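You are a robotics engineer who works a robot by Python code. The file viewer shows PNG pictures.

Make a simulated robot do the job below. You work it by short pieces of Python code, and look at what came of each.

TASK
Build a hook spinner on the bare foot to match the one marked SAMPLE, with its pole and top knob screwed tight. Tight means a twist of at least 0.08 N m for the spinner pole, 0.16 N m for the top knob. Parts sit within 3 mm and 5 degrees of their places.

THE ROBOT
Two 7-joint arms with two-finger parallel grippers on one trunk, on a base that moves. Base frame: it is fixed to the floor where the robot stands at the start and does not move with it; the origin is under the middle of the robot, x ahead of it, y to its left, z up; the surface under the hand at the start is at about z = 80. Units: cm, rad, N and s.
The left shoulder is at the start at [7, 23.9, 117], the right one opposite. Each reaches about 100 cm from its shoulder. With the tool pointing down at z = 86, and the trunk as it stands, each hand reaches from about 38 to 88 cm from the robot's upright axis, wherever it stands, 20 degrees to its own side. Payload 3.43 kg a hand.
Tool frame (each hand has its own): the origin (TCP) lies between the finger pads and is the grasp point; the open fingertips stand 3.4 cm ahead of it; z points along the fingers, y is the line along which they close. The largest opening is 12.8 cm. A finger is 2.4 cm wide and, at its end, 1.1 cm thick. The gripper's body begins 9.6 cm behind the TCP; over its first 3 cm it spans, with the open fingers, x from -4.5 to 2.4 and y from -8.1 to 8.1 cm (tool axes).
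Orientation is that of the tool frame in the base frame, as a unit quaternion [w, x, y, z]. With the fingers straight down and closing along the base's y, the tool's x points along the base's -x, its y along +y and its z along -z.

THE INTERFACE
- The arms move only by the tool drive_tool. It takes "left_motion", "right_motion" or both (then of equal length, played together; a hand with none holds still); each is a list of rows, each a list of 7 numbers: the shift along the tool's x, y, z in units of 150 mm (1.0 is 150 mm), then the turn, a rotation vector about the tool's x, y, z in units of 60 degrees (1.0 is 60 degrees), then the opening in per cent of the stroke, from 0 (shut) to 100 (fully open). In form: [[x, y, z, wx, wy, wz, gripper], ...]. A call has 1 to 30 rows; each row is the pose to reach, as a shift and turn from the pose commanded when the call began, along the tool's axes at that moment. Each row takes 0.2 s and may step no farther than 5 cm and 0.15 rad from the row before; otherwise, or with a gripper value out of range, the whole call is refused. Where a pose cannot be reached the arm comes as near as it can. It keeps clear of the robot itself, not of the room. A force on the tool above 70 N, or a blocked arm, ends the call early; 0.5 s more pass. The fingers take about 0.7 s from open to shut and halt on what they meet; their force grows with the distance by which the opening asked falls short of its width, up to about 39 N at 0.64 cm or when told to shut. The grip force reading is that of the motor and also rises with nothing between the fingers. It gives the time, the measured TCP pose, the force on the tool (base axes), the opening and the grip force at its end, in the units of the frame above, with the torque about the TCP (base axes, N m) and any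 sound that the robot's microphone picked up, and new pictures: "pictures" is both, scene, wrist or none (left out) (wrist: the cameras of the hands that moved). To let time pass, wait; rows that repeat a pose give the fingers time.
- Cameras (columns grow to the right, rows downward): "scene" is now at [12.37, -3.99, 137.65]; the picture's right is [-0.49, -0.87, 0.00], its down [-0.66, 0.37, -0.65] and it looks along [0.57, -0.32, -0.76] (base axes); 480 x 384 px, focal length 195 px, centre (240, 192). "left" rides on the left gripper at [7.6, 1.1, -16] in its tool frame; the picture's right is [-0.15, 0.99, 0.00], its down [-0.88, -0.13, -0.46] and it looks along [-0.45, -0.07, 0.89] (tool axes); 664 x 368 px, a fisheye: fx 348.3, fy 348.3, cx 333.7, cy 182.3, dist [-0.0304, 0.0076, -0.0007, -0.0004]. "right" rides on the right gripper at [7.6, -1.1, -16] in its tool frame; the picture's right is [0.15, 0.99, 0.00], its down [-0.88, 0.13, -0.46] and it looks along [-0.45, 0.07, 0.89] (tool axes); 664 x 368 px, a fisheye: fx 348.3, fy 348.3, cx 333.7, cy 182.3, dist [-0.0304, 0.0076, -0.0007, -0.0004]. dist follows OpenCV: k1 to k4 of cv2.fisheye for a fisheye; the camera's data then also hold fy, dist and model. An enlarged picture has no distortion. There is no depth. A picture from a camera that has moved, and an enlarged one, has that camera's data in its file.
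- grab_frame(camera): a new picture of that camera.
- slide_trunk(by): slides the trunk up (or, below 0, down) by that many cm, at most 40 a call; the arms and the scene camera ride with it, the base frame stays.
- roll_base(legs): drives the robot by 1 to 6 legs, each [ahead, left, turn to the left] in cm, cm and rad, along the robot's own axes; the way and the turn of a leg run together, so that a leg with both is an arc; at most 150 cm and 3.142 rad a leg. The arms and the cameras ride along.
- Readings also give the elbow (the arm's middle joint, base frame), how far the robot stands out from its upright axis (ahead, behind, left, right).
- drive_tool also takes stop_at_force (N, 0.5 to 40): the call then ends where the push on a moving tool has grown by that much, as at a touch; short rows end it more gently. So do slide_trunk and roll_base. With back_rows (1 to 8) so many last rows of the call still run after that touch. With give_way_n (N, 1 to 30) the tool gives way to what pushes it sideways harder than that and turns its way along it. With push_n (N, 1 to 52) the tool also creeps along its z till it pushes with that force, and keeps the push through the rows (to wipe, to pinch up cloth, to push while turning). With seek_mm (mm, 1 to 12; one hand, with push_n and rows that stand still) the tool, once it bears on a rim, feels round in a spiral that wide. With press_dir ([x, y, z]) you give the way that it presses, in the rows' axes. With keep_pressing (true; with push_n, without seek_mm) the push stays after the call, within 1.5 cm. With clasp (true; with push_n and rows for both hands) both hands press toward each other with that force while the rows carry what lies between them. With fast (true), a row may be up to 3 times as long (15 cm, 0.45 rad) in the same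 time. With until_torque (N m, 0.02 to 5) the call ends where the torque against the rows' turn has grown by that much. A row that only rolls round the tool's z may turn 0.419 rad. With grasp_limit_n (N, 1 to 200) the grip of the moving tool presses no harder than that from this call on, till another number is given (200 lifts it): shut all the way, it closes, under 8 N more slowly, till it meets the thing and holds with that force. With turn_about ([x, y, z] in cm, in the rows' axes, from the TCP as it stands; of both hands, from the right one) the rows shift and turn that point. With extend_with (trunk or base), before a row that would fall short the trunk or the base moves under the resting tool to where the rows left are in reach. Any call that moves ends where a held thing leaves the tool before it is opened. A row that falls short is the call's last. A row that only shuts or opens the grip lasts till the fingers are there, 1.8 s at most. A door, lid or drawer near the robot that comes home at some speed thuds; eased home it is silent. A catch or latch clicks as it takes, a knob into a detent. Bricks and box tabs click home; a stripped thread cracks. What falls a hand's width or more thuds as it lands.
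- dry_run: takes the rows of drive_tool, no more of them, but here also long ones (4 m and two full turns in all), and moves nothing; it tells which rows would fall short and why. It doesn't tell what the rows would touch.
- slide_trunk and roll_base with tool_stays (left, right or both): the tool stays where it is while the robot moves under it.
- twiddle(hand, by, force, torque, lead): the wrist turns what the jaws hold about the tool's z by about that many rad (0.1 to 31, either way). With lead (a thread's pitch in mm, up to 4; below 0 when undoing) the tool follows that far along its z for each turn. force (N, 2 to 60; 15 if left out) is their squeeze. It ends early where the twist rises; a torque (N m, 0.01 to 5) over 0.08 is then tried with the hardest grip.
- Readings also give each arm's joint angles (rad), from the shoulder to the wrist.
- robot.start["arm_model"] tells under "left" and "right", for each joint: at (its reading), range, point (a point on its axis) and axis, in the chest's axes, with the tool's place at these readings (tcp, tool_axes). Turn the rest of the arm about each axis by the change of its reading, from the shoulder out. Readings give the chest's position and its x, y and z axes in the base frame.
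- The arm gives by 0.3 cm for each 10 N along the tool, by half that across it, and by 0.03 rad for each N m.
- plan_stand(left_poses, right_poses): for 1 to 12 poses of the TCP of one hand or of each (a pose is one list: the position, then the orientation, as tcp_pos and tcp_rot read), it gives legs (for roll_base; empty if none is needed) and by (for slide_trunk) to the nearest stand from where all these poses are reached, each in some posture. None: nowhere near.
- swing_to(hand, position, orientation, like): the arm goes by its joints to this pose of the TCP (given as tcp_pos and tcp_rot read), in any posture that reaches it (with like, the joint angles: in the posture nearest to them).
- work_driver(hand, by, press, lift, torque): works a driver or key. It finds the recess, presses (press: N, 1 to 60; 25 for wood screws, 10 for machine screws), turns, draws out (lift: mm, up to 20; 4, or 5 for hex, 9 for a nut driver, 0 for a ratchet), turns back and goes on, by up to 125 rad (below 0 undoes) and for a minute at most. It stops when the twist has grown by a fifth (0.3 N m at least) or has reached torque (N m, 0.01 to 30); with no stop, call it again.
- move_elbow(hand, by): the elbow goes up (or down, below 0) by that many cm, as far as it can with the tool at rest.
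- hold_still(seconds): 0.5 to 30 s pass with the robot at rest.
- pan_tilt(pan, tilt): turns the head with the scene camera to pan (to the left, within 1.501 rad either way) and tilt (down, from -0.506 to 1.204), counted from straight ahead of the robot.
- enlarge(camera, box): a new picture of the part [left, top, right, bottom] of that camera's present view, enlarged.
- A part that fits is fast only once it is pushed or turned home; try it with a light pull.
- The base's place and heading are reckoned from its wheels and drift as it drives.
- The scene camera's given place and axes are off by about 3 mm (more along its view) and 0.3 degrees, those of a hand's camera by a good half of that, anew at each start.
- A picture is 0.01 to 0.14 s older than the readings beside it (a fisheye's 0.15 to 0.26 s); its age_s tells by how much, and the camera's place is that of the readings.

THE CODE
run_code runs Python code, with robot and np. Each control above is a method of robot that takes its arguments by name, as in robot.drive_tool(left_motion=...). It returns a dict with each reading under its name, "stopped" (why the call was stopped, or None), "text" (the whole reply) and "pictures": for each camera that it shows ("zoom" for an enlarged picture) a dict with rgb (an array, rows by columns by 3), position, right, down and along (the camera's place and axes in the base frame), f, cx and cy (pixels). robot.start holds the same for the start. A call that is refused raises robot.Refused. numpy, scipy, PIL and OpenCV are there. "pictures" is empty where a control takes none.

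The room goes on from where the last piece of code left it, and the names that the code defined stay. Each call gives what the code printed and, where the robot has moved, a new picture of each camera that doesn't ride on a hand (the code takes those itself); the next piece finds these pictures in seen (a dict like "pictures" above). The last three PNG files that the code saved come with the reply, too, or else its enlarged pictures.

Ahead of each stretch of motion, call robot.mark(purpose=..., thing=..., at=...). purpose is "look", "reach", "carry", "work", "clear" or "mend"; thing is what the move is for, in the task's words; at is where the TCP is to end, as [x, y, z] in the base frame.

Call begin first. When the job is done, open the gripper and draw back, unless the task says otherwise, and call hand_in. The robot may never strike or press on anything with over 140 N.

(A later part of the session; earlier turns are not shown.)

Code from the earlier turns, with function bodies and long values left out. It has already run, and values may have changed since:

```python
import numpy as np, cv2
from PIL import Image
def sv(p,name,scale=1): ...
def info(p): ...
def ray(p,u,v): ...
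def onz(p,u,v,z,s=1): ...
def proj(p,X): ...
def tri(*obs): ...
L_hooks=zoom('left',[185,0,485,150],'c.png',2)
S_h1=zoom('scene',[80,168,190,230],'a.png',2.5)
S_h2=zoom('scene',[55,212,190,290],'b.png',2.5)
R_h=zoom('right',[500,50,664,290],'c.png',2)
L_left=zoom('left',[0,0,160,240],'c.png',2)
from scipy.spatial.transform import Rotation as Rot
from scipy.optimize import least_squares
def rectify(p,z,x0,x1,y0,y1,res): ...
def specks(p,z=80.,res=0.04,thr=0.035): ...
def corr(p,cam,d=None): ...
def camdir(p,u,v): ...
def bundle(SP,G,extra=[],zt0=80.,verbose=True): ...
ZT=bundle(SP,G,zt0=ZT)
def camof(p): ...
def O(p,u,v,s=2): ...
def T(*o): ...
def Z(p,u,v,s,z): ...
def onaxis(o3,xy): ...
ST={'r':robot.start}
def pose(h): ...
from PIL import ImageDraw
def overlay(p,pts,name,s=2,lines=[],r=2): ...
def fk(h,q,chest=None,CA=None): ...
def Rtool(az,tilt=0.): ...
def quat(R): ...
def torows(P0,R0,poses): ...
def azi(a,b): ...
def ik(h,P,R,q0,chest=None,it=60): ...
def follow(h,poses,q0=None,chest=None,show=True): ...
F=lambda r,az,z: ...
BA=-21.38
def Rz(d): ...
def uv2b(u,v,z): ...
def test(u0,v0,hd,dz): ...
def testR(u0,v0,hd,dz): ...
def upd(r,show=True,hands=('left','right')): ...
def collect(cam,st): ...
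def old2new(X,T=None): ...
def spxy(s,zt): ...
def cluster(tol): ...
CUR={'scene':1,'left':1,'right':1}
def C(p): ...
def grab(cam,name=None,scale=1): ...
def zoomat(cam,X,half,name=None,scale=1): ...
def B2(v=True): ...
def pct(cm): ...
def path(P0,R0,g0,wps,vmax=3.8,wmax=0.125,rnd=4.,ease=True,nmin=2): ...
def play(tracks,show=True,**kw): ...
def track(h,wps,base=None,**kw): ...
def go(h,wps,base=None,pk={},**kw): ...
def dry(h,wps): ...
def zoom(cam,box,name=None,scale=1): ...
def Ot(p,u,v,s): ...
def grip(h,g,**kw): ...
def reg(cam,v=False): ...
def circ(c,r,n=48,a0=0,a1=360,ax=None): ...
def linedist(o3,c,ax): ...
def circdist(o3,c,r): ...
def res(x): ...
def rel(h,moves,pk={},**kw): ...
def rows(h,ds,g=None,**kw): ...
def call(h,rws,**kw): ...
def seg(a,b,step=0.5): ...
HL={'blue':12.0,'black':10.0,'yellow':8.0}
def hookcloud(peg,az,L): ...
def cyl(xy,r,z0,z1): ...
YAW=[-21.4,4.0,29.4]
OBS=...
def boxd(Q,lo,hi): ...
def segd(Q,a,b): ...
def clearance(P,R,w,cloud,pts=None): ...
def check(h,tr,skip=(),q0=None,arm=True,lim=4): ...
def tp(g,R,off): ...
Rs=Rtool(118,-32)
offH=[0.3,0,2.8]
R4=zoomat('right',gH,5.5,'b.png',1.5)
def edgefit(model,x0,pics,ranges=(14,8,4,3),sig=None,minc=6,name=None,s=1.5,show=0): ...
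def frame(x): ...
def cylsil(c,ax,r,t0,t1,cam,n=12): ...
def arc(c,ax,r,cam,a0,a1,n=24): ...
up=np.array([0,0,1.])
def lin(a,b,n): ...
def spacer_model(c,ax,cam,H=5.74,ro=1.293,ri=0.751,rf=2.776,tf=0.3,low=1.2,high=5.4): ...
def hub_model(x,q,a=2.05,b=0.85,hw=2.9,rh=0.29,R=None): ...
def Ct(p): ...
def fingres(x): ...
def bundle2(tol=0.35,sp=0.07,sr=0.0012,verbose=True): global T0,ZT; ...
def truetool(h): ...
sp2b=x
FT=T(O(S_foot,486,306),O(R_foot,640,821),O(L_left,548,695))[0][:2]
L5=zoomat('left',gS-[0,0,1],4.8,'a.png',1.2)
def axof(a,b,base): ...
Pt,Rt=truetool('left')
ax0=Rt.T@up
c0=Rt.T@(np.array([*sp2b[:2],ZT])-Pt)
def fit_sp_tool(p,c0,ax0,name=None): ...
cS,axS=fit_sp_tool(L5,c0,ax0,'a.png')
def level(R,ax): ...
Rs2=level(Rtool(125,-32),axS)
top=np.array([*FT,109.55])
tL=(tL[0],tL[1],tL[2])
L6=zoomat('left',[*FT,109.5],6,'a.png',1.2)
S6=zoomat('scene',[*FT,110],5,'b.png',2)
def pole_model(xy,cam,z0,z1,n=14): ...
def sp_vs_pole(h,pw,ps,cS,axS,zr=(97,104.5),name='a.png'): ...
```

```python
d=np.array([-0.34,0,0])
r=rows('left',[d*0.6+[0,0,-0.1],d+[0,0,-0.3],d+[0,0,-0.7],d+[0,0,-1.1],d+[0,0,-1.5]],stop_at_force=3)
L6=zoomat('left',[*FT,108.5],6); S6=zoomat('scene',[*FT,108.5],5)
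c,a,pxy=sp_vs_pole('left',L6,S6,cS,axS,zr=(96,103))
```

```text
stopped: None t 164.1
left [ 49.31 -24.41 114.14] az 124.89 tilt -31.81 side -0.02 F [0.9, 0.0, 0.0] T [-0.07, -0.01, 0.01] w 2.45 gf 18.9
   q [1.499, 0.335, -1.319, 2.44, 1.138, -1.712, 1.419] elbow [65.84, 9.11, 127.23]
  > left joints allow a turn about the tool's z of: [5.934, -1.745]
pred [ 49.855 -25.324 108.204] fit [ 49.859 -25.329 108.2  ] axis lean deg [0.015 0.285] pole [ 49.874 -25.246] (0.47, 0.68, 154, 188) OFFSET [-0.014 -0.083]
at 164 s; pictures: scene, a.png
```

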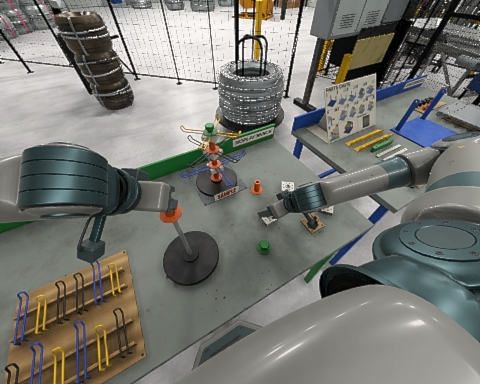

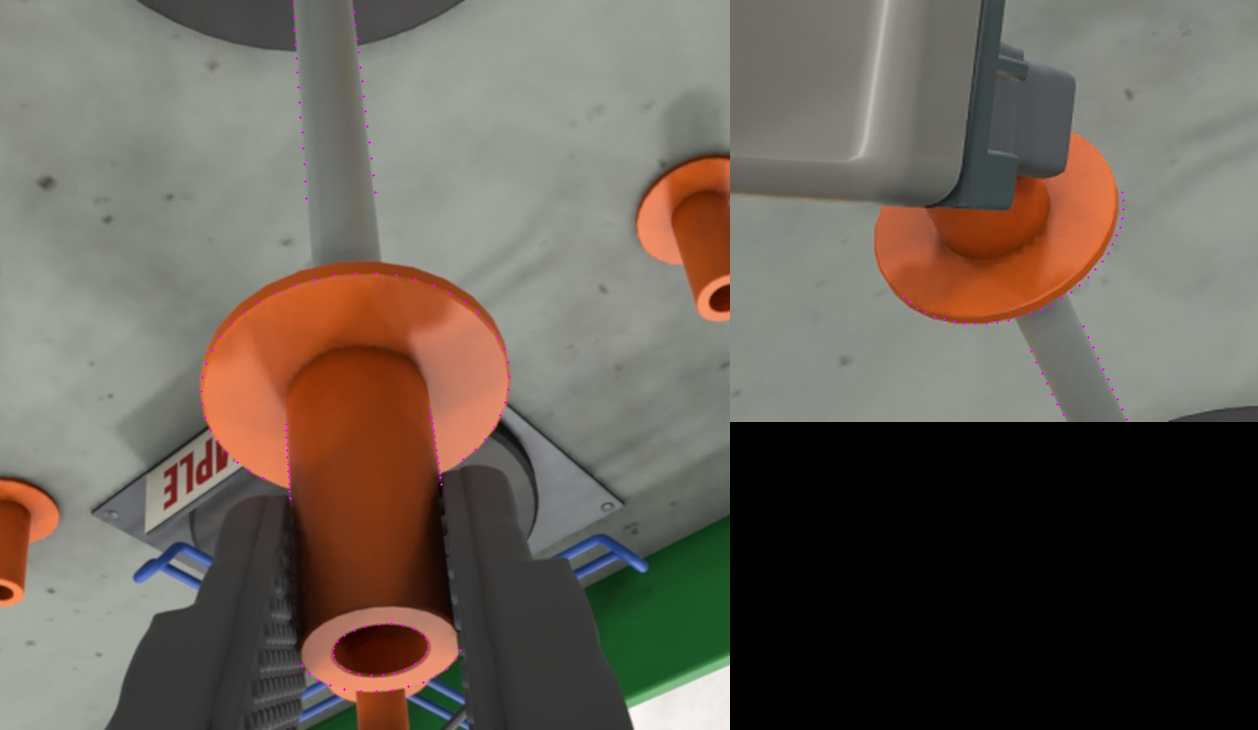

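```python
def sp_vs_pole(h,pw,ps,cS,axS,zr=(97,104.5),name='a.png'):
    Pt,Rt=truetool(h); c=Pt+Rt@cS; ax=Rt@axS; qs=C(ps); qw=C(pw)
    def model(x,q):
        # x: spacer shift, lean, true-minus-given shift of hand camera, of scene camera
        cam=q['position']; a=axof(x[3],x[4],ax)
        if q is qs:
            d=x[8:11]; return [arc(c+x[:3]+x[5:8]-d,a,2.776,cam,-75,75,30)]+pole_model(FT-d[:2],cam,*zr)
        return spacer_model(c+x[:3],a,cam,low=0.9,high=2.6)+pole_model(FT-x[5:7],cam,*zr)
    x,st=edgefit(model,np.zeros(11),[(pw['rgb'],qw),(ps['rgb'],qs)],sig=[.1,.1,.1,.01,.01,.1,.1,.1,.03,.03,.03],name=name,s=1.1)
    a=axof(x[3],x[4],ax); cc=c+x[:3]+x[5:8]; print('fit',cc,'slip',x[:3],'cam',x[5:8],x[8:11],'lean deg',np.degrees(a[:2]),st,'OFFSET',cc[:2]-FT); return cc,a
c,a=sp_vs_pole('left',L6,S6,cS,axS,zr=(96,103))
```

```text
fit [ 50.012 -25.267 108.128] slip [ 0.005 -0.006 -0.005] cam [ 0.152  0.063 -0.071] [ 0.002 -0.008  0.003] lean deg [0.008 0.278] (0.38, 0.78, 169, 188) OFFSET [-0.068  0.021]
at 164 s; pictures: a.png
```

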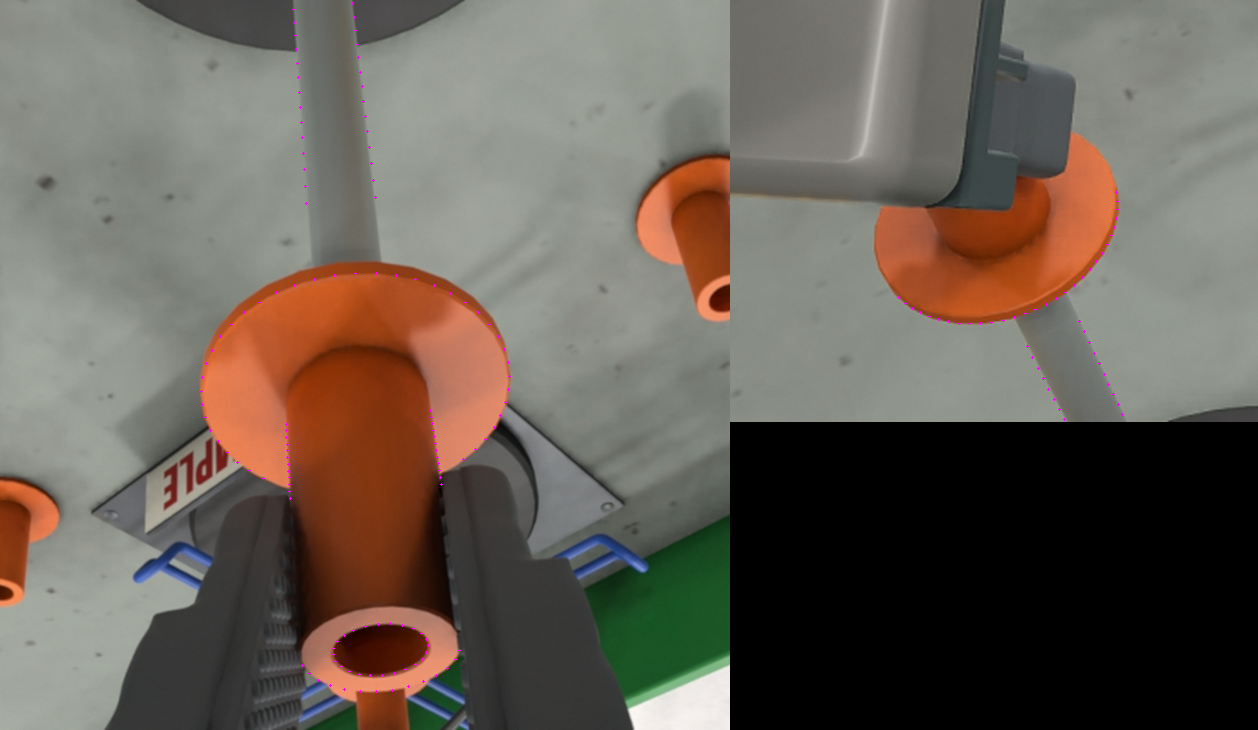

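```python
d=np.array([0.05,-0.01,0])
r=rows('left',[d+[0,0,-z] for z in [0.2,0.45,0.7,1.0,1.4,1.9,2.4,2.9,3.4,3.9,4.4,4.9,5.4,5.9,6.4]],stop_at_force=5)
L6=zoomat('left',[*FT,105],6,'a.png',1)
```

```text
stopped: None t 167.5
left [ 49.42 -24.41 107.74] az 124.89 tilt -31.81 side -0.02 F [0.8, -0.1, -0.5] T [-0.01, 0.01, 0.02] w 2.45 gf 19.0
   q [1.381, 0.351, -1.431, 2.447, 0.949, -1.682, 1.4] elbow [65.44, 9.73, 121.67]
  > left joints allow a turn about the tool's z of: [5.76, -1.745]
at 167 s; pictures: scene, a.png
```

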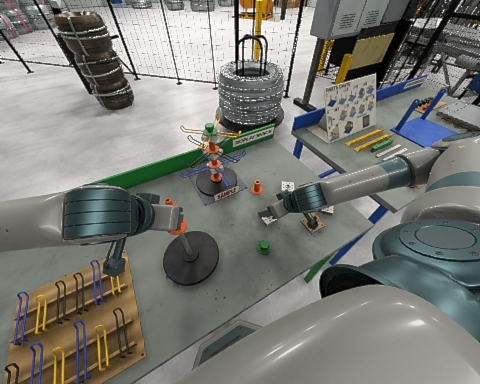

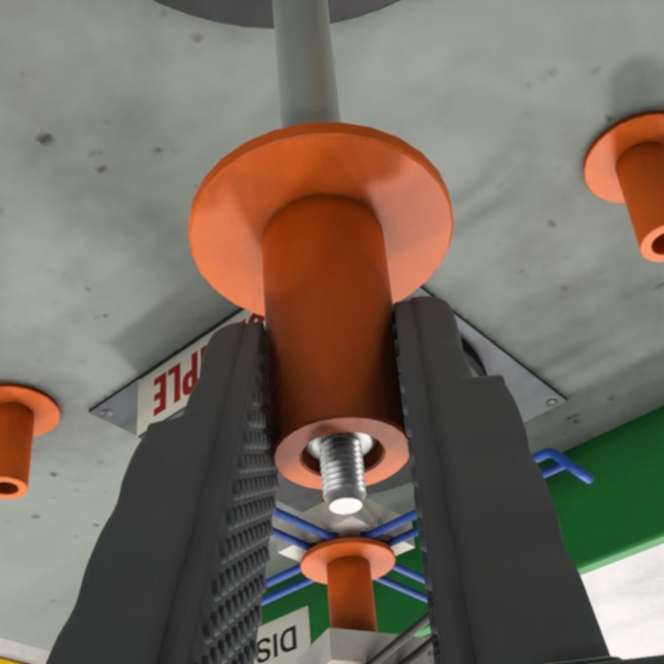

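```python
r=rows('left',[[0,0,-z] for z in list(np.linspace(1,18,18))+[18.3,18.55,18.75,18.95,19.15]],stop_at_force=5)
L6=zoomat('left',[*FT,86],6,'a.png',1); CUR['scene']=max(CUR.values())+1; S6=zoomat('scene',[*FT,85],5,'b.png',1.5)
Pt,Rt=truetool('left'); print(Pt+Rt@cS)
```

```text
stopped: stopped in row 23 (left hand): the force on the tool changed by as much as was asked; the commanded pose now lies on the row's line, as far along as the tool got t 176.2
left [ 49.46 -24.34  89.13] az 124.73 tilt -31.98 side -0.03 F [-0.1, -4.0, -0.1] T [-0.09, -0.03, -0.03] w 2.45 gf 18.4
   q [1.072, 0.41, -1.723, 2.272, 0.454, -1.457, 1.316] elbow [61.18, 13.89, 109.61]
  > left joints allow a turn about the tool's z of: [5.236, -2.967]
  > stopped in row 23 (left hand): the force on the tool changed by as much as was asked; the commanded pose now lies on the row's line, as far along as the tool got
[ 50.12  -25.273  83.096]
at 176 s; pictures: scene, a.png, b.png
```

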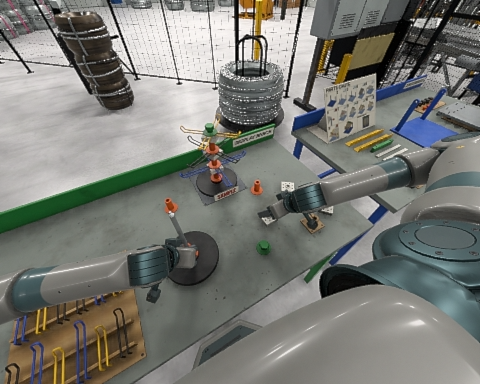

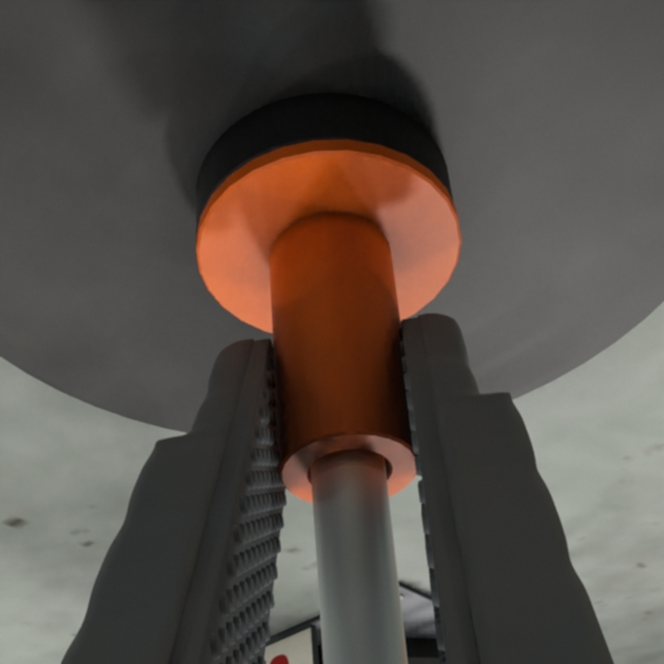

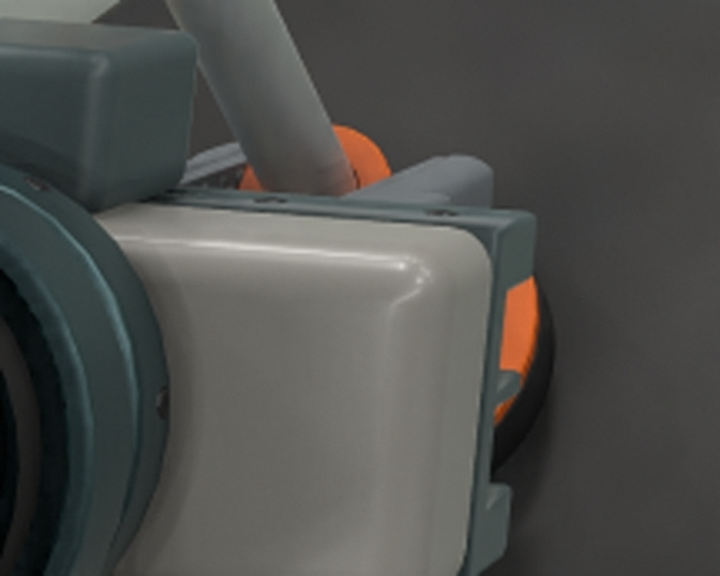

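```python
def hookR(yaw,pitch=0,roll=0): return Rz(yaw)@Rot.from_euler('yx',[pitch,roll],degrees=True).as_matrix()
def hook_model(c,R,cam,L,rw=0.21,s=0.85,spans=None,cap=True,pegs=False,PL=1.9):
    ex,ey,ez=R.T; out=[]
    for sg in(1,-1):
        b=c+sg*s*ey
        for t0,t1,n in (spans or [(0.6,L-0.6,14)]): out+=cylsil(b,ex,rw,t0,t1,cam,n)
        if cap:
            v=cam-b; v/=np.linalg.norm(v); m=-ex+0.0*ez; m=m-v*(m@v); m/=np.linalg.norm(m); w=np.cross(v,m); t=np.radians(np.linspace(-45,45,9))
            out.append(b+rw*(np.cos(t)[:,None]*m+np.sin(t)[:,None]*w))
        if pegs: out+=cylsil(b,-ez,rw,0.6,PL-0.3,cam,6)
    return out
far0=old2new(np.array([58.19,-2.265,83.1])); vdir=uv2b(0,1,0); udir=uv2b(1,0,0)
RACK=[]
for i,cn in enumerate(['yellow','blue','black','black','yellow','blue']):
    c0=far0+5.0*i*vdir
    x,st=edgefit(lambda x,q:hook_model(x[:3],hookR(x[3]),q['position'],HL[cn]-0.5,x[4],x[5],cap=(q['position'][2]<130 and q['position'][1]>0),pegs=not(q['position'][2]<130 and q['position'][1]>0)),[*c0,BA,0.21,0.85],[(p['rgb'],C(p)) for p in(L_hooks,S_h1,R_h)],ranges=(5,3,2),sig=[1,1,1,5,.1,.1],name='a.png' if i==1 else None,s=1.2)
    print('far',i,cn,x,st); RACK.append(dict(col=cn,c=x[:3],yaw=x[3],row='far',i=i))
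A=T(O(S_h2,997,535,2.5),O(R_h,724,288),O(L_left,1003,383))[0]; B=T(O(S_h2,943,543,2.5),O(R_h,756,312),O(L_left,1038,395))[0]; near0=(A+B)/2; near0[2]=RACK[0]['c'][2]; print(A,B)
for i,cn in enumerate(['black','yellow','blue','yellow','blue','black']):
    c0=near0+5.0*i*vdir
    x,st=edgefit(lambda x,q:hook_model(x[:3],hookR(x[3]),q['position'],HL[cn]-0.5,x[4],x[5],cap=False,pegs=True),[*c0,BA,0.21,0.85],[(p['rgb'],C(p)) for p in(S_h2,R_h)],ranges=(5,3,2),sig=[1,1,1,5,.1,.1],name='b.png' if i==2 else None,s=1.2)
    print('near',i,cn,x,st); RACK.append(dict(col=cn,c=x[:3],yaw=x[3],row='near',i=i))
```

```text
far 0 yellow [ 58.058  -2.111  83.356 -21.293   0.203   0.853] (0.29, 0.91, 233, 234)
far 1 blue [ 59.882   2.559  83.299 -21.295   0.236   0.85 ] (0.24, 0.9, 230, 234)
far 2 black [ 61.712   7.218  83.276 -21.407   0.245   0.85 ] (0.21, 0.93, 221, 234)
far 3 black [ 63.519  11.873  83.281 -21.383   0.245   0.848] (0.19, 0.94, 221, 234)
far 4 yellow [ 65.302  16.512  83.37  -21.262   0.212   0.853] (0.31, 0.95, 233, 234)
far 5 blue [ 67.123  21.198  83.277 -21.278   0.234   0.851] (0.18, 0.94, 228, 234)
[41.98   3.271 83.125] [42.56   4.858 83.13 ]
near 0 black [ 42.215   4.093  83.24  -21.143   0.241   0.849] (0.25, 0.91, 154, 160)
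near 1 yellow [ 44.018   8.748  83.31  -21.161   0.211   0.854] (0.24, 0.98, 156, 160)
near 2 blue [ 45.845  13.419  83.336 -21.347   0.198   0.856] (0.38, 0.88, 158, 160)
near 3 yellow [ 47.636  18.063  83.326 -21.063   0.202   0.855] (0.31, 0.96, 155, 160)
near 4 blue [ 49.501  22.764  83.338 -21.323   0.175   0.856] (0.35, 0.85, 154, 160)
near 5 black [ 51.289  27.391  83.255 -21.216   0.238   0.85 ] (0.16, 0.98, 155, 160)
at 176 s; pictures: b.png
```

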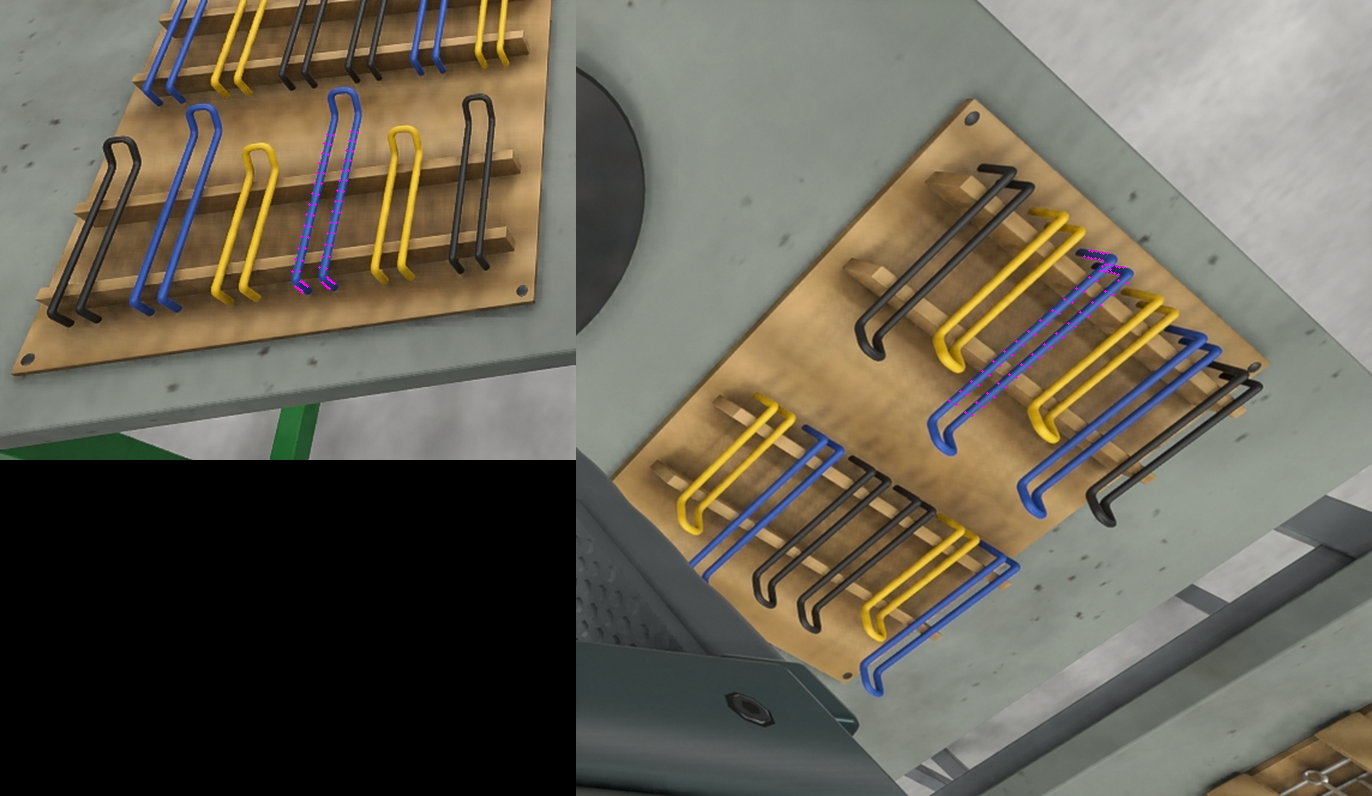

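```python
x,st=edgefit(lambda x,q:hub_model(x,q),[37.9,-56.6,81.85,-19.3],[(R4['rgb'],C(R4))],ranges=(20,12,8,4,3)); print(x,st); hub1=x
for hk in RACK: hk['c'][2]=83.27; hk['yaw']=-21.33
TILT=18; DG=4.0; offK=np.array([0,0,2.45])
def e_(az): return np.array([np.cos(np.radians(az)),np.sin(np.radians(az)),0.])
def hook_grasp(c,yaw):
    R=Rtool(yaw+180,TILT); return tp(np.array(c)+DG*e_(yaw),R,offK),R
def HK(row,i): return [k for k in RACK if k['row']==row and k['i']==i][0]
hk=HK('near',2); Pk,Rk=hook_grasp(hk['c'],hk['yaw'])
robot.mark(purpose='clear',thing='spacer',at=[*map(float,Pk+[0,0,4])])
r=grip('left',36)
P0,R0=pose('left')
tL=track('left',[(P0-R0[:,2]*6+e_(125)*1.5,R0,36),(Pk+[0,-8,10],Rtool(150,5),30),(Pk+[0,0,4],Rk,28)])
del OBS['sp2']; OBS['stack']=cyl(FT,1.3,83,88.7)
check('left',tL); print(dry('left',[(w[0],w[1]) for w in tL[2][::2]]+[(Pk,Rk)]))
Pt,Rt=truetool('right'); Rh=Rtool(hub1[3]+180,-32); gH=np.array([*hub1[:2],hub1[2]-0.7])
Pg=tp(gH,Rh,offH); print('lowest corner',Pg+Rh@[1.2,0,3.4])
tR=track('right',[(Pg,Rh,58)],base=(Pt,Rt),vmax=0.5)
```

```text
[ 37.922 -56.697  81.799 -19.226] (0.08, 1.0, 152, 152)
stopped: None t 176.9
left [ 49.41 -24.3   89.01] az 125.26 tilt -31.78 side -0.02 F [-0.3, -0.3, 0.8] T [-0.03, 0.01, 0.03] w 4.55 gf 0.0
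   q [1.07, 0.408, -1.723, 2.272, 0.456, -1.464, 1.321] elbow [61.16, 14.06, 109.59]
  > left joints allow a turn about the tool's z of: [5.236, -2.967]
left 13 rows; ik err 0.014 q [ 1.12  1.13 -1.61  2.29  1.42 -1.49  1.16] {'pole': (1.6, 'finger', 0), 'stack': (1.0, 'finger', 0)}
left hand would fall short: row 3, 4, 5 (row 3: joint 4 at its end (1 is at the shoulder); short by 2.7 cm and 0.07 rad; another posture of the arm reaches the last pose; with extend_with the robot looks for a place from which the rows are in reach)
lowest corner [ 37.501 -56.55   80.113]
at 177 s; pictures: scene
```

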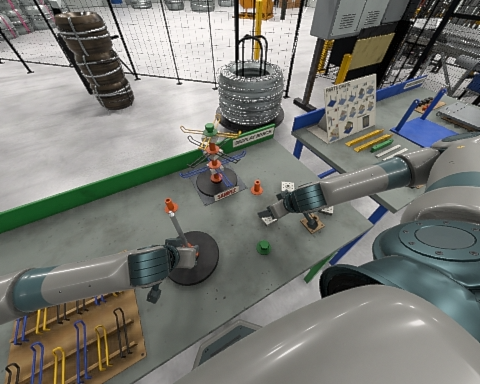

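```python
tL=track('left',[(P0+[-2.2,3.6,4],Rtool(127,-27),36),(np.array([49,-12,96.]),Rtool(138,-8),34),(Pk+[1,-7,9],Rtool(153,12),30),(Pk+[0,0,4],Rk,28)])
check('left',tL); t=dry('left',[(w[0],w[1]) for w in tL[2]]+[(Pk,Rk)]); print(t)
gH=np.array([*hub1[:2],hub1[2]-0.48]); Pg=tp(gH,Rh,offH)
tR=track('right',[(Pg,Rh,58)],base=(Pt,Rt),vmax=0.5)
if t.startswith('every'):
    robot.mark(purpose='reach',thing='hub',at=[*map(float,Pg)])
    r=play({'left':tL,'right':tR})
    R7=zoomat('right',gH,5.5,'a.png',1.2); L7=zoomat('left',hk['c']+3*e_(BA),5.5,'b.png',1.2)
```

```text
left 14 rows; ik err 0.000 q [ 1.06  1.13 -1.54  2.29  1.41 -1.52  1.16] {'pole': (1.5, 'finger', 0), 'stack': (0.9, 'finger', 0)}
every row is in reach
stopped: None t 181.2
left [50.28 11.72 89.59] az 158.38 tilt 18.08 side 0.18 F [0.0, 0.4, 0.6] T [-0.01, -0.01, -0.02] w 3.61 gf 0.1
   q [1.054, 1.134, -1.536, 2.297, 1.405, -1.52, 1.159] elbow [53.94, 42.0, 119.54]
right [ 36.74 -56.35  83.8 ] az 160.76 tilt -32.00 side 0.13 F [0.0, -0.5, 0.2] T [0.03, 0.0, -0.01] w 7.46 gf 0.1
   q [0.833, 1.272, -1.637, 2.297, 0.244, -1.014, 1.438] elbow [2.04, -72.53, 118.82]
  > left joints allow a turn about the tool's z of: [4.189, -1.745]
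  > right joints allow a turn about the tool's z of: [1.745, -4.887]
at 181 s; pictures: scene, a.png, b.png
```

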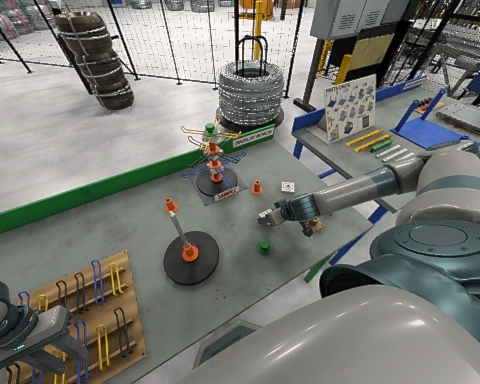

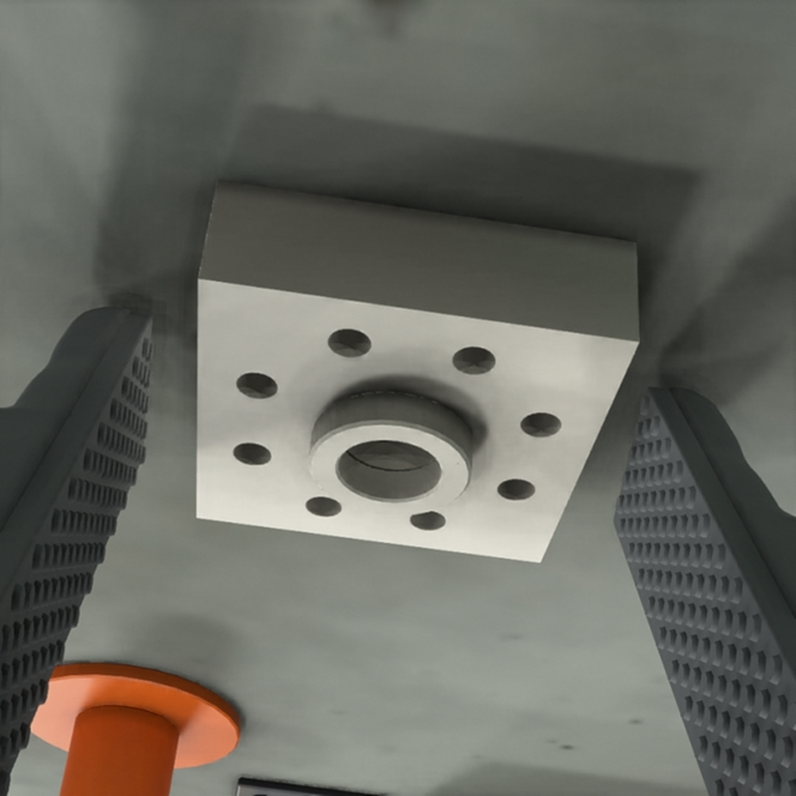

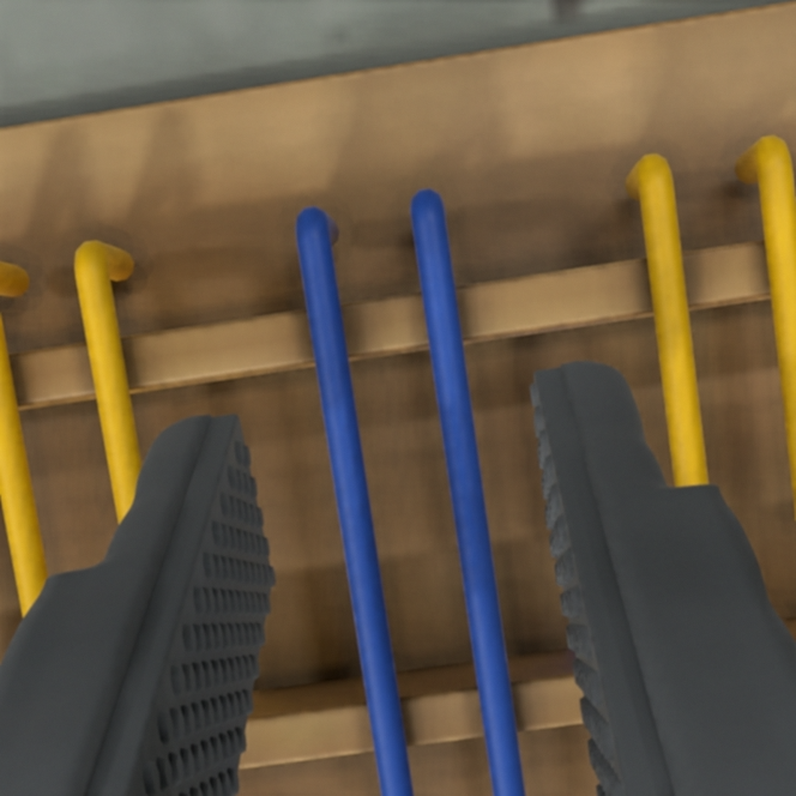

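```python
r=grip('right',0,grasp_limit_n=25)
def hubR(R0,x): return R0@Rot.from_euler('zyx',x,degrees=True).as_matrix()
def fit_hub_tool(p,c0,R0,name=None,sig=[1,1,1,3,1,1],ranges=(30,20,12,8,4,3)):
    x,st=edgefit(lambda x,q:hub_model(x,q,R=hubR(R0,x[3:])),[*c0,0,0,0],[(p['rgb'],Ct(p))],ranges=ranges,sig=sig,name=name,s=1.1)
    print('hub in tool',x,st); return x[:3],hubR(R0,x[3:]),st
Pt,Rt=truetool('right'); R7=zoomat('right',gH,5.5)
c0=Rt.T@(hub1[:3]-Pt); c0[1]=0
cH,RH,st=fit_hub_tool(R7,c0,Rt.T@Rz(hub1[3]),'a.png')
Rh2=Rz(YAW[0])@RH.T; top=np.array([*FT,109.0+0.6+1.8])
tR=track('right',[(Pt+[0,0,8],Rt,0),(tp(top+[-2,-14,1],Rh2,cH),Rh2,0),(tp(top+[0,-5,2.6],Rh2,cH),Rh2,0),(tp(top+[0,0,2.2],Rh2,cH),Rh2,0),(tp(top,Rh2,cH),Rh2,0)],base=(Pt,Rt),rnd=5)
check('right',(0,0,[(P,R,45) for P,R,g in tR[2]]),lim=6); print([np.round(P+R@cH,1) for P,R,g in tR[2][-8:]])
print(dry('right',[(w[0],w[1]) for w in tR[2]]+[(tp([*FT,z],Rh2,cH),Rh2) for z in (105,100,95,90.5)]))
```

```text
stopped: None t 182.2
right [ 36.66 -56.37  83.82] az 160.72 tilt -32.26 side 0.06 F [0.0, -0.6, 0.4] T [-0.02, 0.01, 0.02] w 5.72 gf 22.0
   q [0.827, 1.271, -1.637, 2.299, 0.236, -1.019, 1.442] elbow [1.83, -72.53, 118.71]
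  > right joints allow a turn about the tool's z of: [1.745, -4.887]
hub in tool [ 0.013  0.005  2.424 -0.043  0.11   0.046] (0.08, 0.97, 151, 152)
right 17 rows; ik err 0.100 q [ 1.65  0.27 -1.51  2.45  1.2  -1.88  2.11] {'pole': (2.4, 'finger', 16), 'knob': (5.0, 'finger', 0)}
[array([ 46.4, -42.2, 108.6]), array([ 47.6, -39.7, 111.1]), array([ 48.6, -36.9, 112.7]), array([ 49.4, -33.4, 113.4]), array([ 50. , -29.6, 113.8]), array([ 50.1, -26.2, 113.5]), array([ 50.1, -25.3, 112.3]), array([ 50.1, -25.3, 111.4])]
right hand would fall short: row 5, 6, 7, 8, 9, 10, 11, 12, 13, 14, 15, 16, 17, 18, 19, 20, 21 (row 5: joint 4 at its end (1 is at the shoulder); short by 2.5 cm and 0.0 rad; another posture of the arm reaches the last pose; with extend_with the robot looks for a place from which the rows are in reach)
at 182 s; pictures: scene, a.png
```

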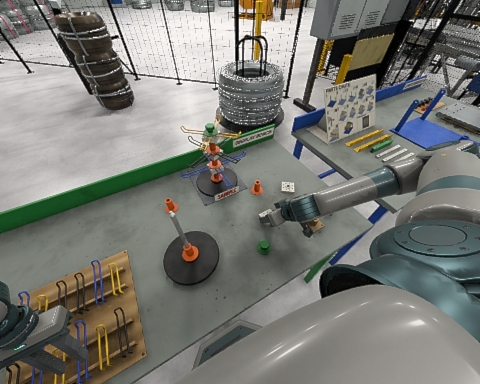

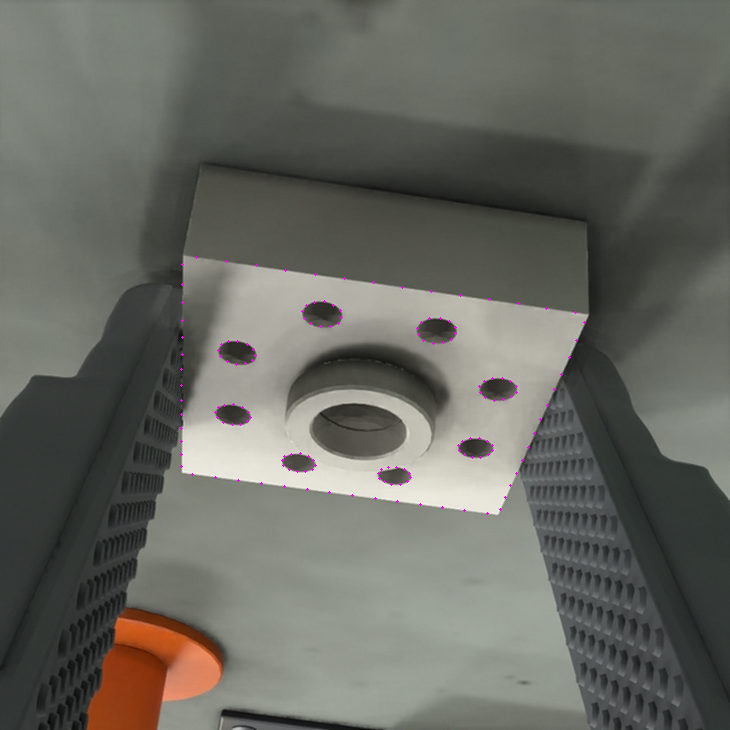

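```python
Rh2=Rz(YAW[0]+90)@RH.T
Rm=Rtool(195,-25)
tR=track('right',[(Pt+[1,0.5,7],Rt,0),(tp(top+[0,-17,-1],Rm,cH),Rtool(215,-28),0),(tp(top+[0,-5,2.6],Rh2,cH),Rh2,0),(tp(top+[0,0,2.2],Rh2,cH),Rh2,0),(tp(top,Rh2,cH),Rh2,0)],base=(Pt,Rt),rnd=5)
q=check('right',(0,0,[(P,R,45) for P,R,g in tR[2]]),lim=8); print([np.round(P+R@cH,1) for P,R,g in tR[2][-8:]])
dn=[(tp([*FT,z],Rh2,cH),Rh2) for z in (105,100,95,90.5)]
check('right',(0,0,[(P,R,45) for P,R in dn]),q0=q,lim=8)
t=dry('right',[(w[0],w[1]) for w in tR[2]]+dn); print(t)
if t.startswith('every'):
    robot.mark(purpose='carry',thing='hub',at=[*map(float,dn[-1][0])])
    r=play({'right':tR}); CUR['scene']=max(CUR.values())+1
    R8=zoomat('right',[*FT,109.5],6,'a.png',1.2); S8=zoomat('scene',[*FT,110],5,'b.png',1.5)
```

```text
right 19 rows; ik err 0.000 q [ 1.53  0.72 -1.4   2.24  1.66 -1.14 -0.05] {'pole': (2.4, 'finger', 18), 'knob': (5.0, 'finger', 0)}
[array([ 49.9, -39.6, 110.9]), array([ 50.1, -37. , 111.9]), array([ 50.1, -34.4, 112.7]), array([ 50.1, -31.3, 113.5]), array([ 50.1, -29. , 113.8]), array([ 50.1, -26.2, 113.5]), array([ 50.1, -25.3, 112.3]), array([ 50.1, -25.3, 111.4])]
right 4 rows; ik err 0.000 q [ 1.18  0.71 -1.6   2.13  1.25 -0.93 -0.16] {'pole': (2.0, 'body', 3), 'stack': (1.7, 'finger', 3)}
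every row is in reach
stopped: None t 187.1
right [ 49.83 -26.52 113.22] az 248.55 tilt -32.08 side 0.06 F [-0.6, 0.1, 0.0] T [0.01, 0.01, -0.04] w 5.72 gf 22.2
   q [1.525, 0.717, -1.391, 2.251, 1.655, -1.147, -0.035] elbow [28.66, -67.52, 128.37]
  > right joints allow a turn about the tool's z of: [2.967, -2.967]
at 187 s; pictures: scene, a.png, b.png
```

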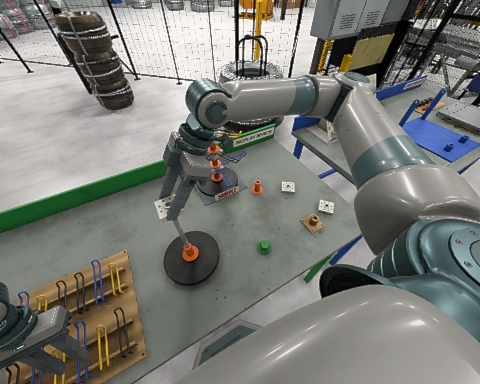

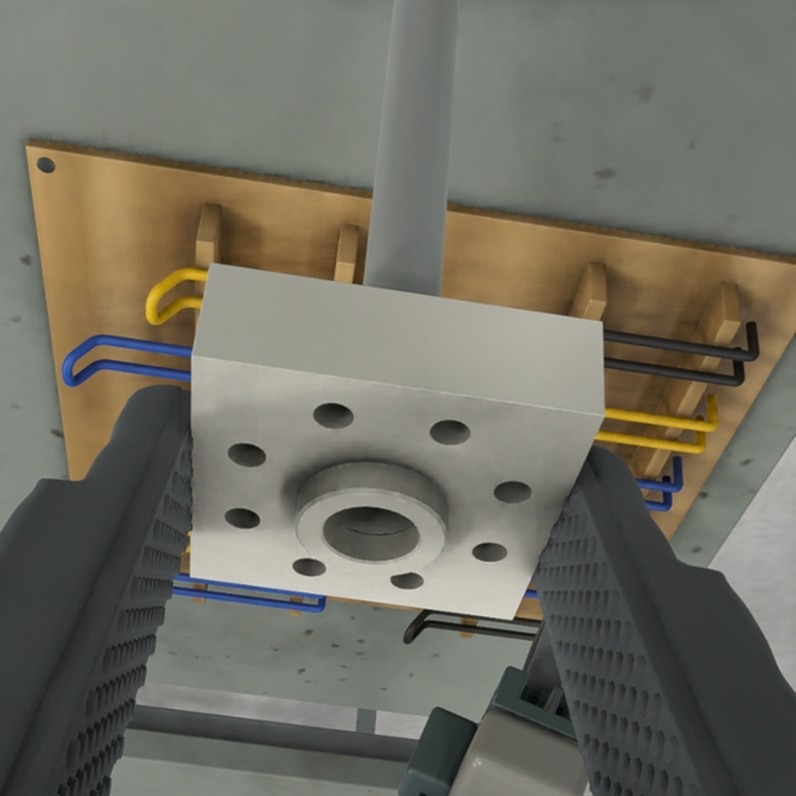

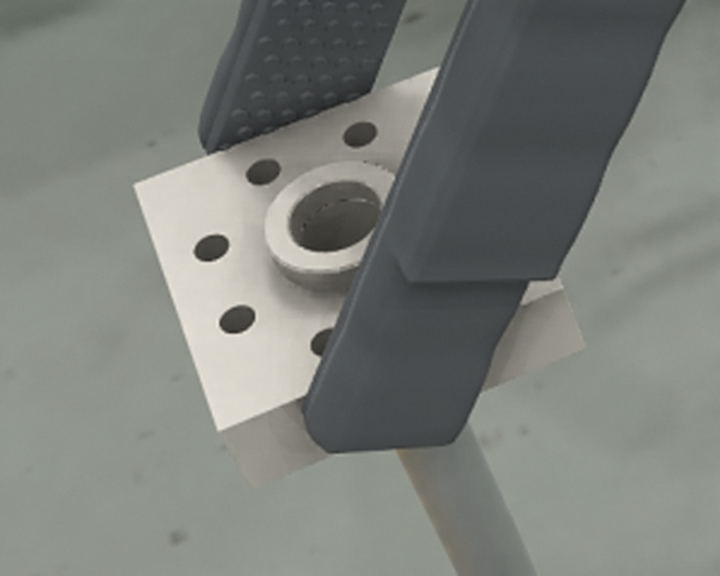

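```python
def raybox(o,X,lo,hi):
    d=X-o; d=np.where(np.abs(d)<1e-9,1e-9,d); t1=(np.array(lo)-o)/d; t2=(np.array(hi)-o)/d
    a=np.minimum(t1,t2).max(1); b=np.maximum(t1,t2).min(1); return (a<b)&(a<0.999)&(b>0)
def grip_occ(X,cam,P,R,w,m=0.12,body=True):
    o=R.T@(cam-P); Q=(X-P)@R; hid=np.zeros(len(X),bool)
    for sg in(1,-1):
        for y0,y1,z0,z1 in((w/2-m+0.05,w/2+1.2+m,-0.2,3.4+m),(w/2-m+0.05,w/2+1.85+m,-9.6,0.2)):
            hid|=raybox(o,Q,[-1.25-m,min(sg*y0,sg*y1),z0],[1.25+m,max(sg*y0,sg*y1),z1])
    if body: hid|=raybox(o,Q,[-2.6,-7.2,-13.8],[2.5,7.2,-9.5])
    return hid
def cyl_occ(X,cam,xy,r,z0,z1):
    hid=np.zeros(len(X),bool); d=X-cam; a=(d[:,:2]**2).sum(1); f=cam[:2]-xy; b=d[:,:2]@f; disc=b*b-a*(f@f-r*r)
    ok=disc>0; sq=np.sqrt(np.where(ok,disc,0)); t0=(-b-sq)/a; t1=(-b+sq)/a
    ta=(z1-cam[2])/d[:,2]; tb=(z0-cam[2])/d[:,2]
    lo=np.maximum(t0,np.minimum(ta,tb)); hi=np.minimum(np.minimum(t1,np.maximum(ta,tb)),0.999)
    return ok&(lo<hi)&(hi>0)
def edgefit(model,x0,pics,ranges=(14,8,4,3),sig=None,minc=6,name=None,s=1.5,hide=None):
    x=np.array(x0,float); x00=x.copy()
    ims=[cv2.GaussianBlur(im.astype(np.float32),(0,0),1.0) for im,_ in pics]
    for rg in ranges:
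        meas=[]
        for im,(_,q) in zip(ims,pics):
            Ls=model(x,q); U=[];N=[]
            for L in Ls:
                uv=proj(q,L); t=np.gradient(uv,axis=0); t/=np.linalg.norm(t,axis=1)[:,None]+1e-9; U.append(uv); N.append(np.stack([-t[:,1],t[:,0]],1))
            U=np.vstack(U);N=np.vstack(N); o=np.arange(-rg-1,rg+1.01,0.5)
            S=(U[:,None]+o[None,:,None]*N[:,None]).astype(np.float32)
            v=cv2.remap(im,S[...,0],S[...,1],cv2.INTER_LINEAR,borderMode=cv2.BORDER_REPLICATE)
            g=np.linalg.norm(v[:,2:]-v[:,:-2],axis=2); oo=o[1:-1]
            k=np.clip(np.argmax(g*np.exp(-0.5*(oo/(rg*0.9))**2),axis=1),1,len(oo)-2); i=np.arange(len(k))
            for _ in range(3): k=np.clip(k+(g[i,k+1]>g[i,k])-(g[i,k-1]>g[i,k])*1,1,len(oo)-2)
            den=g[i,k-1]-2*g[i,k]+g[i,k+1]; dk=np.clip(0.5*(g[i,k-1]-g[i,k+1])/np.where(den==0,-1,den),-1,1)
            vis=(U[:,0]>2)&(U[:,1]>2)&(U[:,0]<im.shape[1]-3)&(U[:,1]<im.shape[0]-3)
            if hide: vis&=~hide(x,q,np.vstack(Ls))
            ok=(g[i,k]>minc)&(k>1)&(k<len(oo)-2)&vis
            meas.append((U+(oo[k]+0.5*dk)[:,None]*N,N,ok,vis))
        def res(x):
            r=[(((proj(q,np.vstack(model(x,q)))-M)*N).sum(1))[ok] for (M,N,ok,_),(_,q) in zip(meas,pics)]
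            return np.concatenate(r+([] if sig is None else [(x-x00)/np.array(sig)]))
        nm=sum(m[2].sum() for m in meas); fs=max(0.6,rg/5)
        def rob(x):
            r=res(x); r[:nm]=np.sign(r[:nm])*fs*np.sqrt(np.log1p((r[:nm]/fs)**2)); return r
        sol=least_squares(rob,x,x_scale=(np.array(sig,float) if sig is not None else 'jac')); x=sol.x
    r=res(x)[:nm]; stat=(round(float(np.median(np.abs(r))),2),round(float(np.mean(np.abs(r)<1)),2),int(nm),int(sum(m[3].sum() for m in meas)))
    if name:
        out=[]
        for (im,q),m in zip(pics,meas):
            I=Image.fromarray(im); I=I.resize((int(I.width*s),int(I.height*s)),Image.LANCZOS); d=ImageDraw.Draw(I)
            for (u,v),vis in zip((proj(q,np.vstack(model(x,q)))+.5)*s-.5,m[3]):
                if vis: d.ellipse([u-1,v-1,u+1,v+1],fill=(255,0,255))
            out.append(I)
        W=Image.new('RGB',(sum(i.width for i in out),max(i.height for i in out))); xx=0
        for I in out: W.paste(I,(xx,0)); xx+=I.width
        W.save(name)
    return x,stat
def hub_vs_pole(h,pw,ps,cH,RH,zr=(97,104.5),name='a.png'):
    Pt,Rt=truetool(h); c=Pt+Rt@cH; R0=Rt@RH; qs=C(ps); qw=C(pw); w=ST['r'][h+'_grip_width']
    def model(x,q):
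        cam=q['position']; R=hubR(R0,x[3:6])
        if q is qs:
            d=x[9:12]; return hub_model(c+x[:3]+x[6:9]-d,q,R=R)+pole_model(FT-d[:2],cam,*zr)
        return hub_model(c+x[:3],q,R=R)+pole_model(FT-x[6:8],cam,*zr)
    def hide(x,q,X):
        hid=grip_occ(X,q['position'],Pt,Rt,w,m=0.3 if q is qs else 0.1)
        return hid|((X[:,2]<c[2]-1)&raybox(R0.T@(q['position']-c),(X-c)@R0,[-3.1,-3.1,-2],[3.1,3.1,0]))
    x,st=edgefit(model,np.zeros(12),[(pw['rgb'],qw),(ps['rgb'],qs)],sig=[.1,.1,.1,1,1,1,.1,.1,.1,.03,.03,.03],name=name,s=1.1,hide=hide)
    R=hubR(R0,x[3:6]); cc=c+x[:3]+x[6:9]; print('fit',cc,'slip',x[:6],'cam',x[6:9],x[9:12],'lean deg',np.degrees(R[:2,2]),'yaw',azi(0*R[:,0],R[:,0]),st,'OFFSET',cc[:2]-FT); return cc,R
c,R_=hub_vs_pole('right',R8,S8,cH,RH)
```

```text
fit [ 50.174 -25.455 111.265] slip [-0.004 -0.007 -0.01   0.027 -0.046  0.067] cam [-0.092 -0.032  0.026] [-0.012  0.01  -0.002] lean deg [0.172 0.132] yaw 68.61447951439685 (0.18, 0.94, 220, 235) OFFSET [ 0.094 -0.167]
at 187 s; pictures: a.png
```

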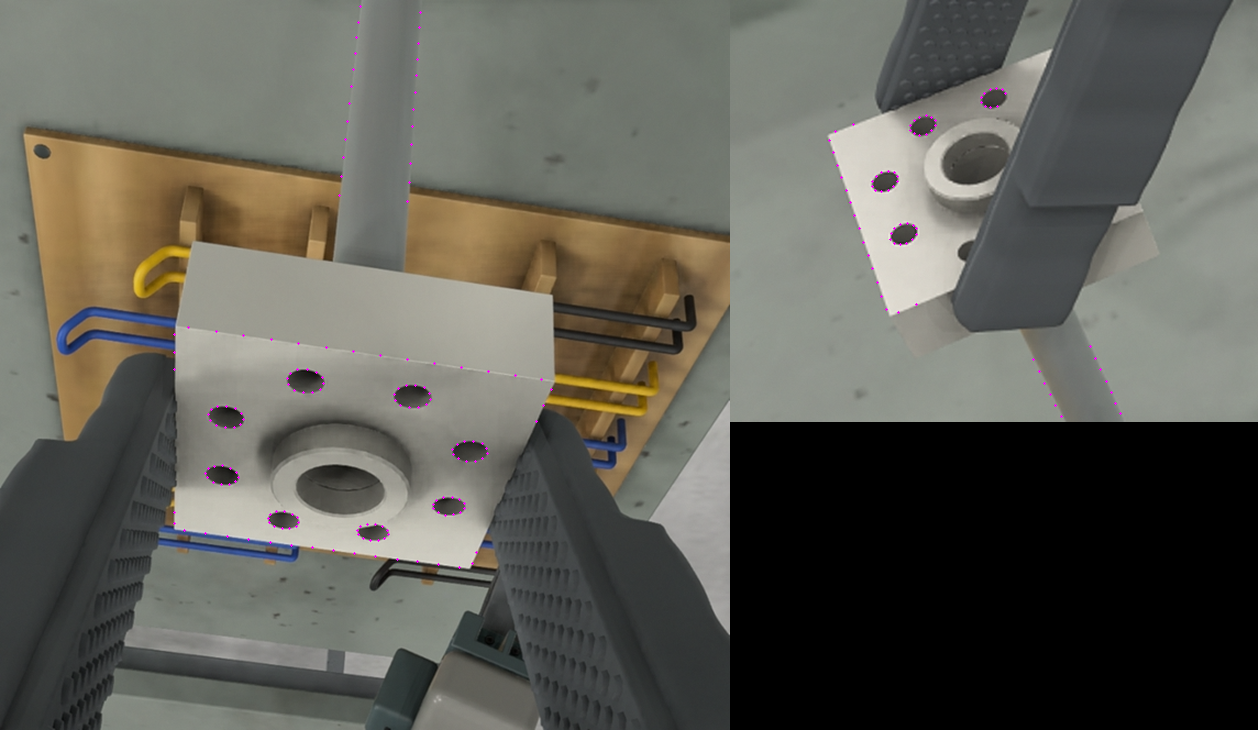

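```python
d=np.r_[FT-c[:2],0]
r=rows('right',[d*0.7+[0,0,-0.15]]+[d+[0,0,-z] for z in [0.45,0.85,1.25,1.55,1.8,2.05,2.3,2.6,3.0,3.5,4.0,4.5,5.0]],stop_at_force=4)
R8=zoomat('right',[*FT,105],6); S8=zoomat('scene',[*FT,105],5)
c,R_=hub_vs_pole('right',R8,S8,cH,RH,zr=(93,100))
```

```text
stopped: None t 190.5
right [ 49.54 -26.28 108.29] az 248.55 tilt -32.08 side 0.06 F [-0.3, -1.2, 0.3] T [-0.01, -0.04, -0.01] w 5.72 gf 21.8
   q [1.436, 0.719, -1.44, 2.264, 1.536, -1.108, -0.037] elbow [28.06, -67.72, 125.1]
  > right joints allow a turn about the tool's z of: [2.967, -2.967]
fit [ 50.056 -25.226 106.229] slip [-0.01  -0.017  0.004  0.015 -0.027  0.04 ] cam [-0.101 -0.029  0.082] [-0.015 -0.002 -0.007] lean deg [0.178 0.171] yaw 68.5928793792865 (0.21, 0.95, 230, 241) OFFSET [-0.023  0.062]
at 190 s; pictures: scene, a.png
```

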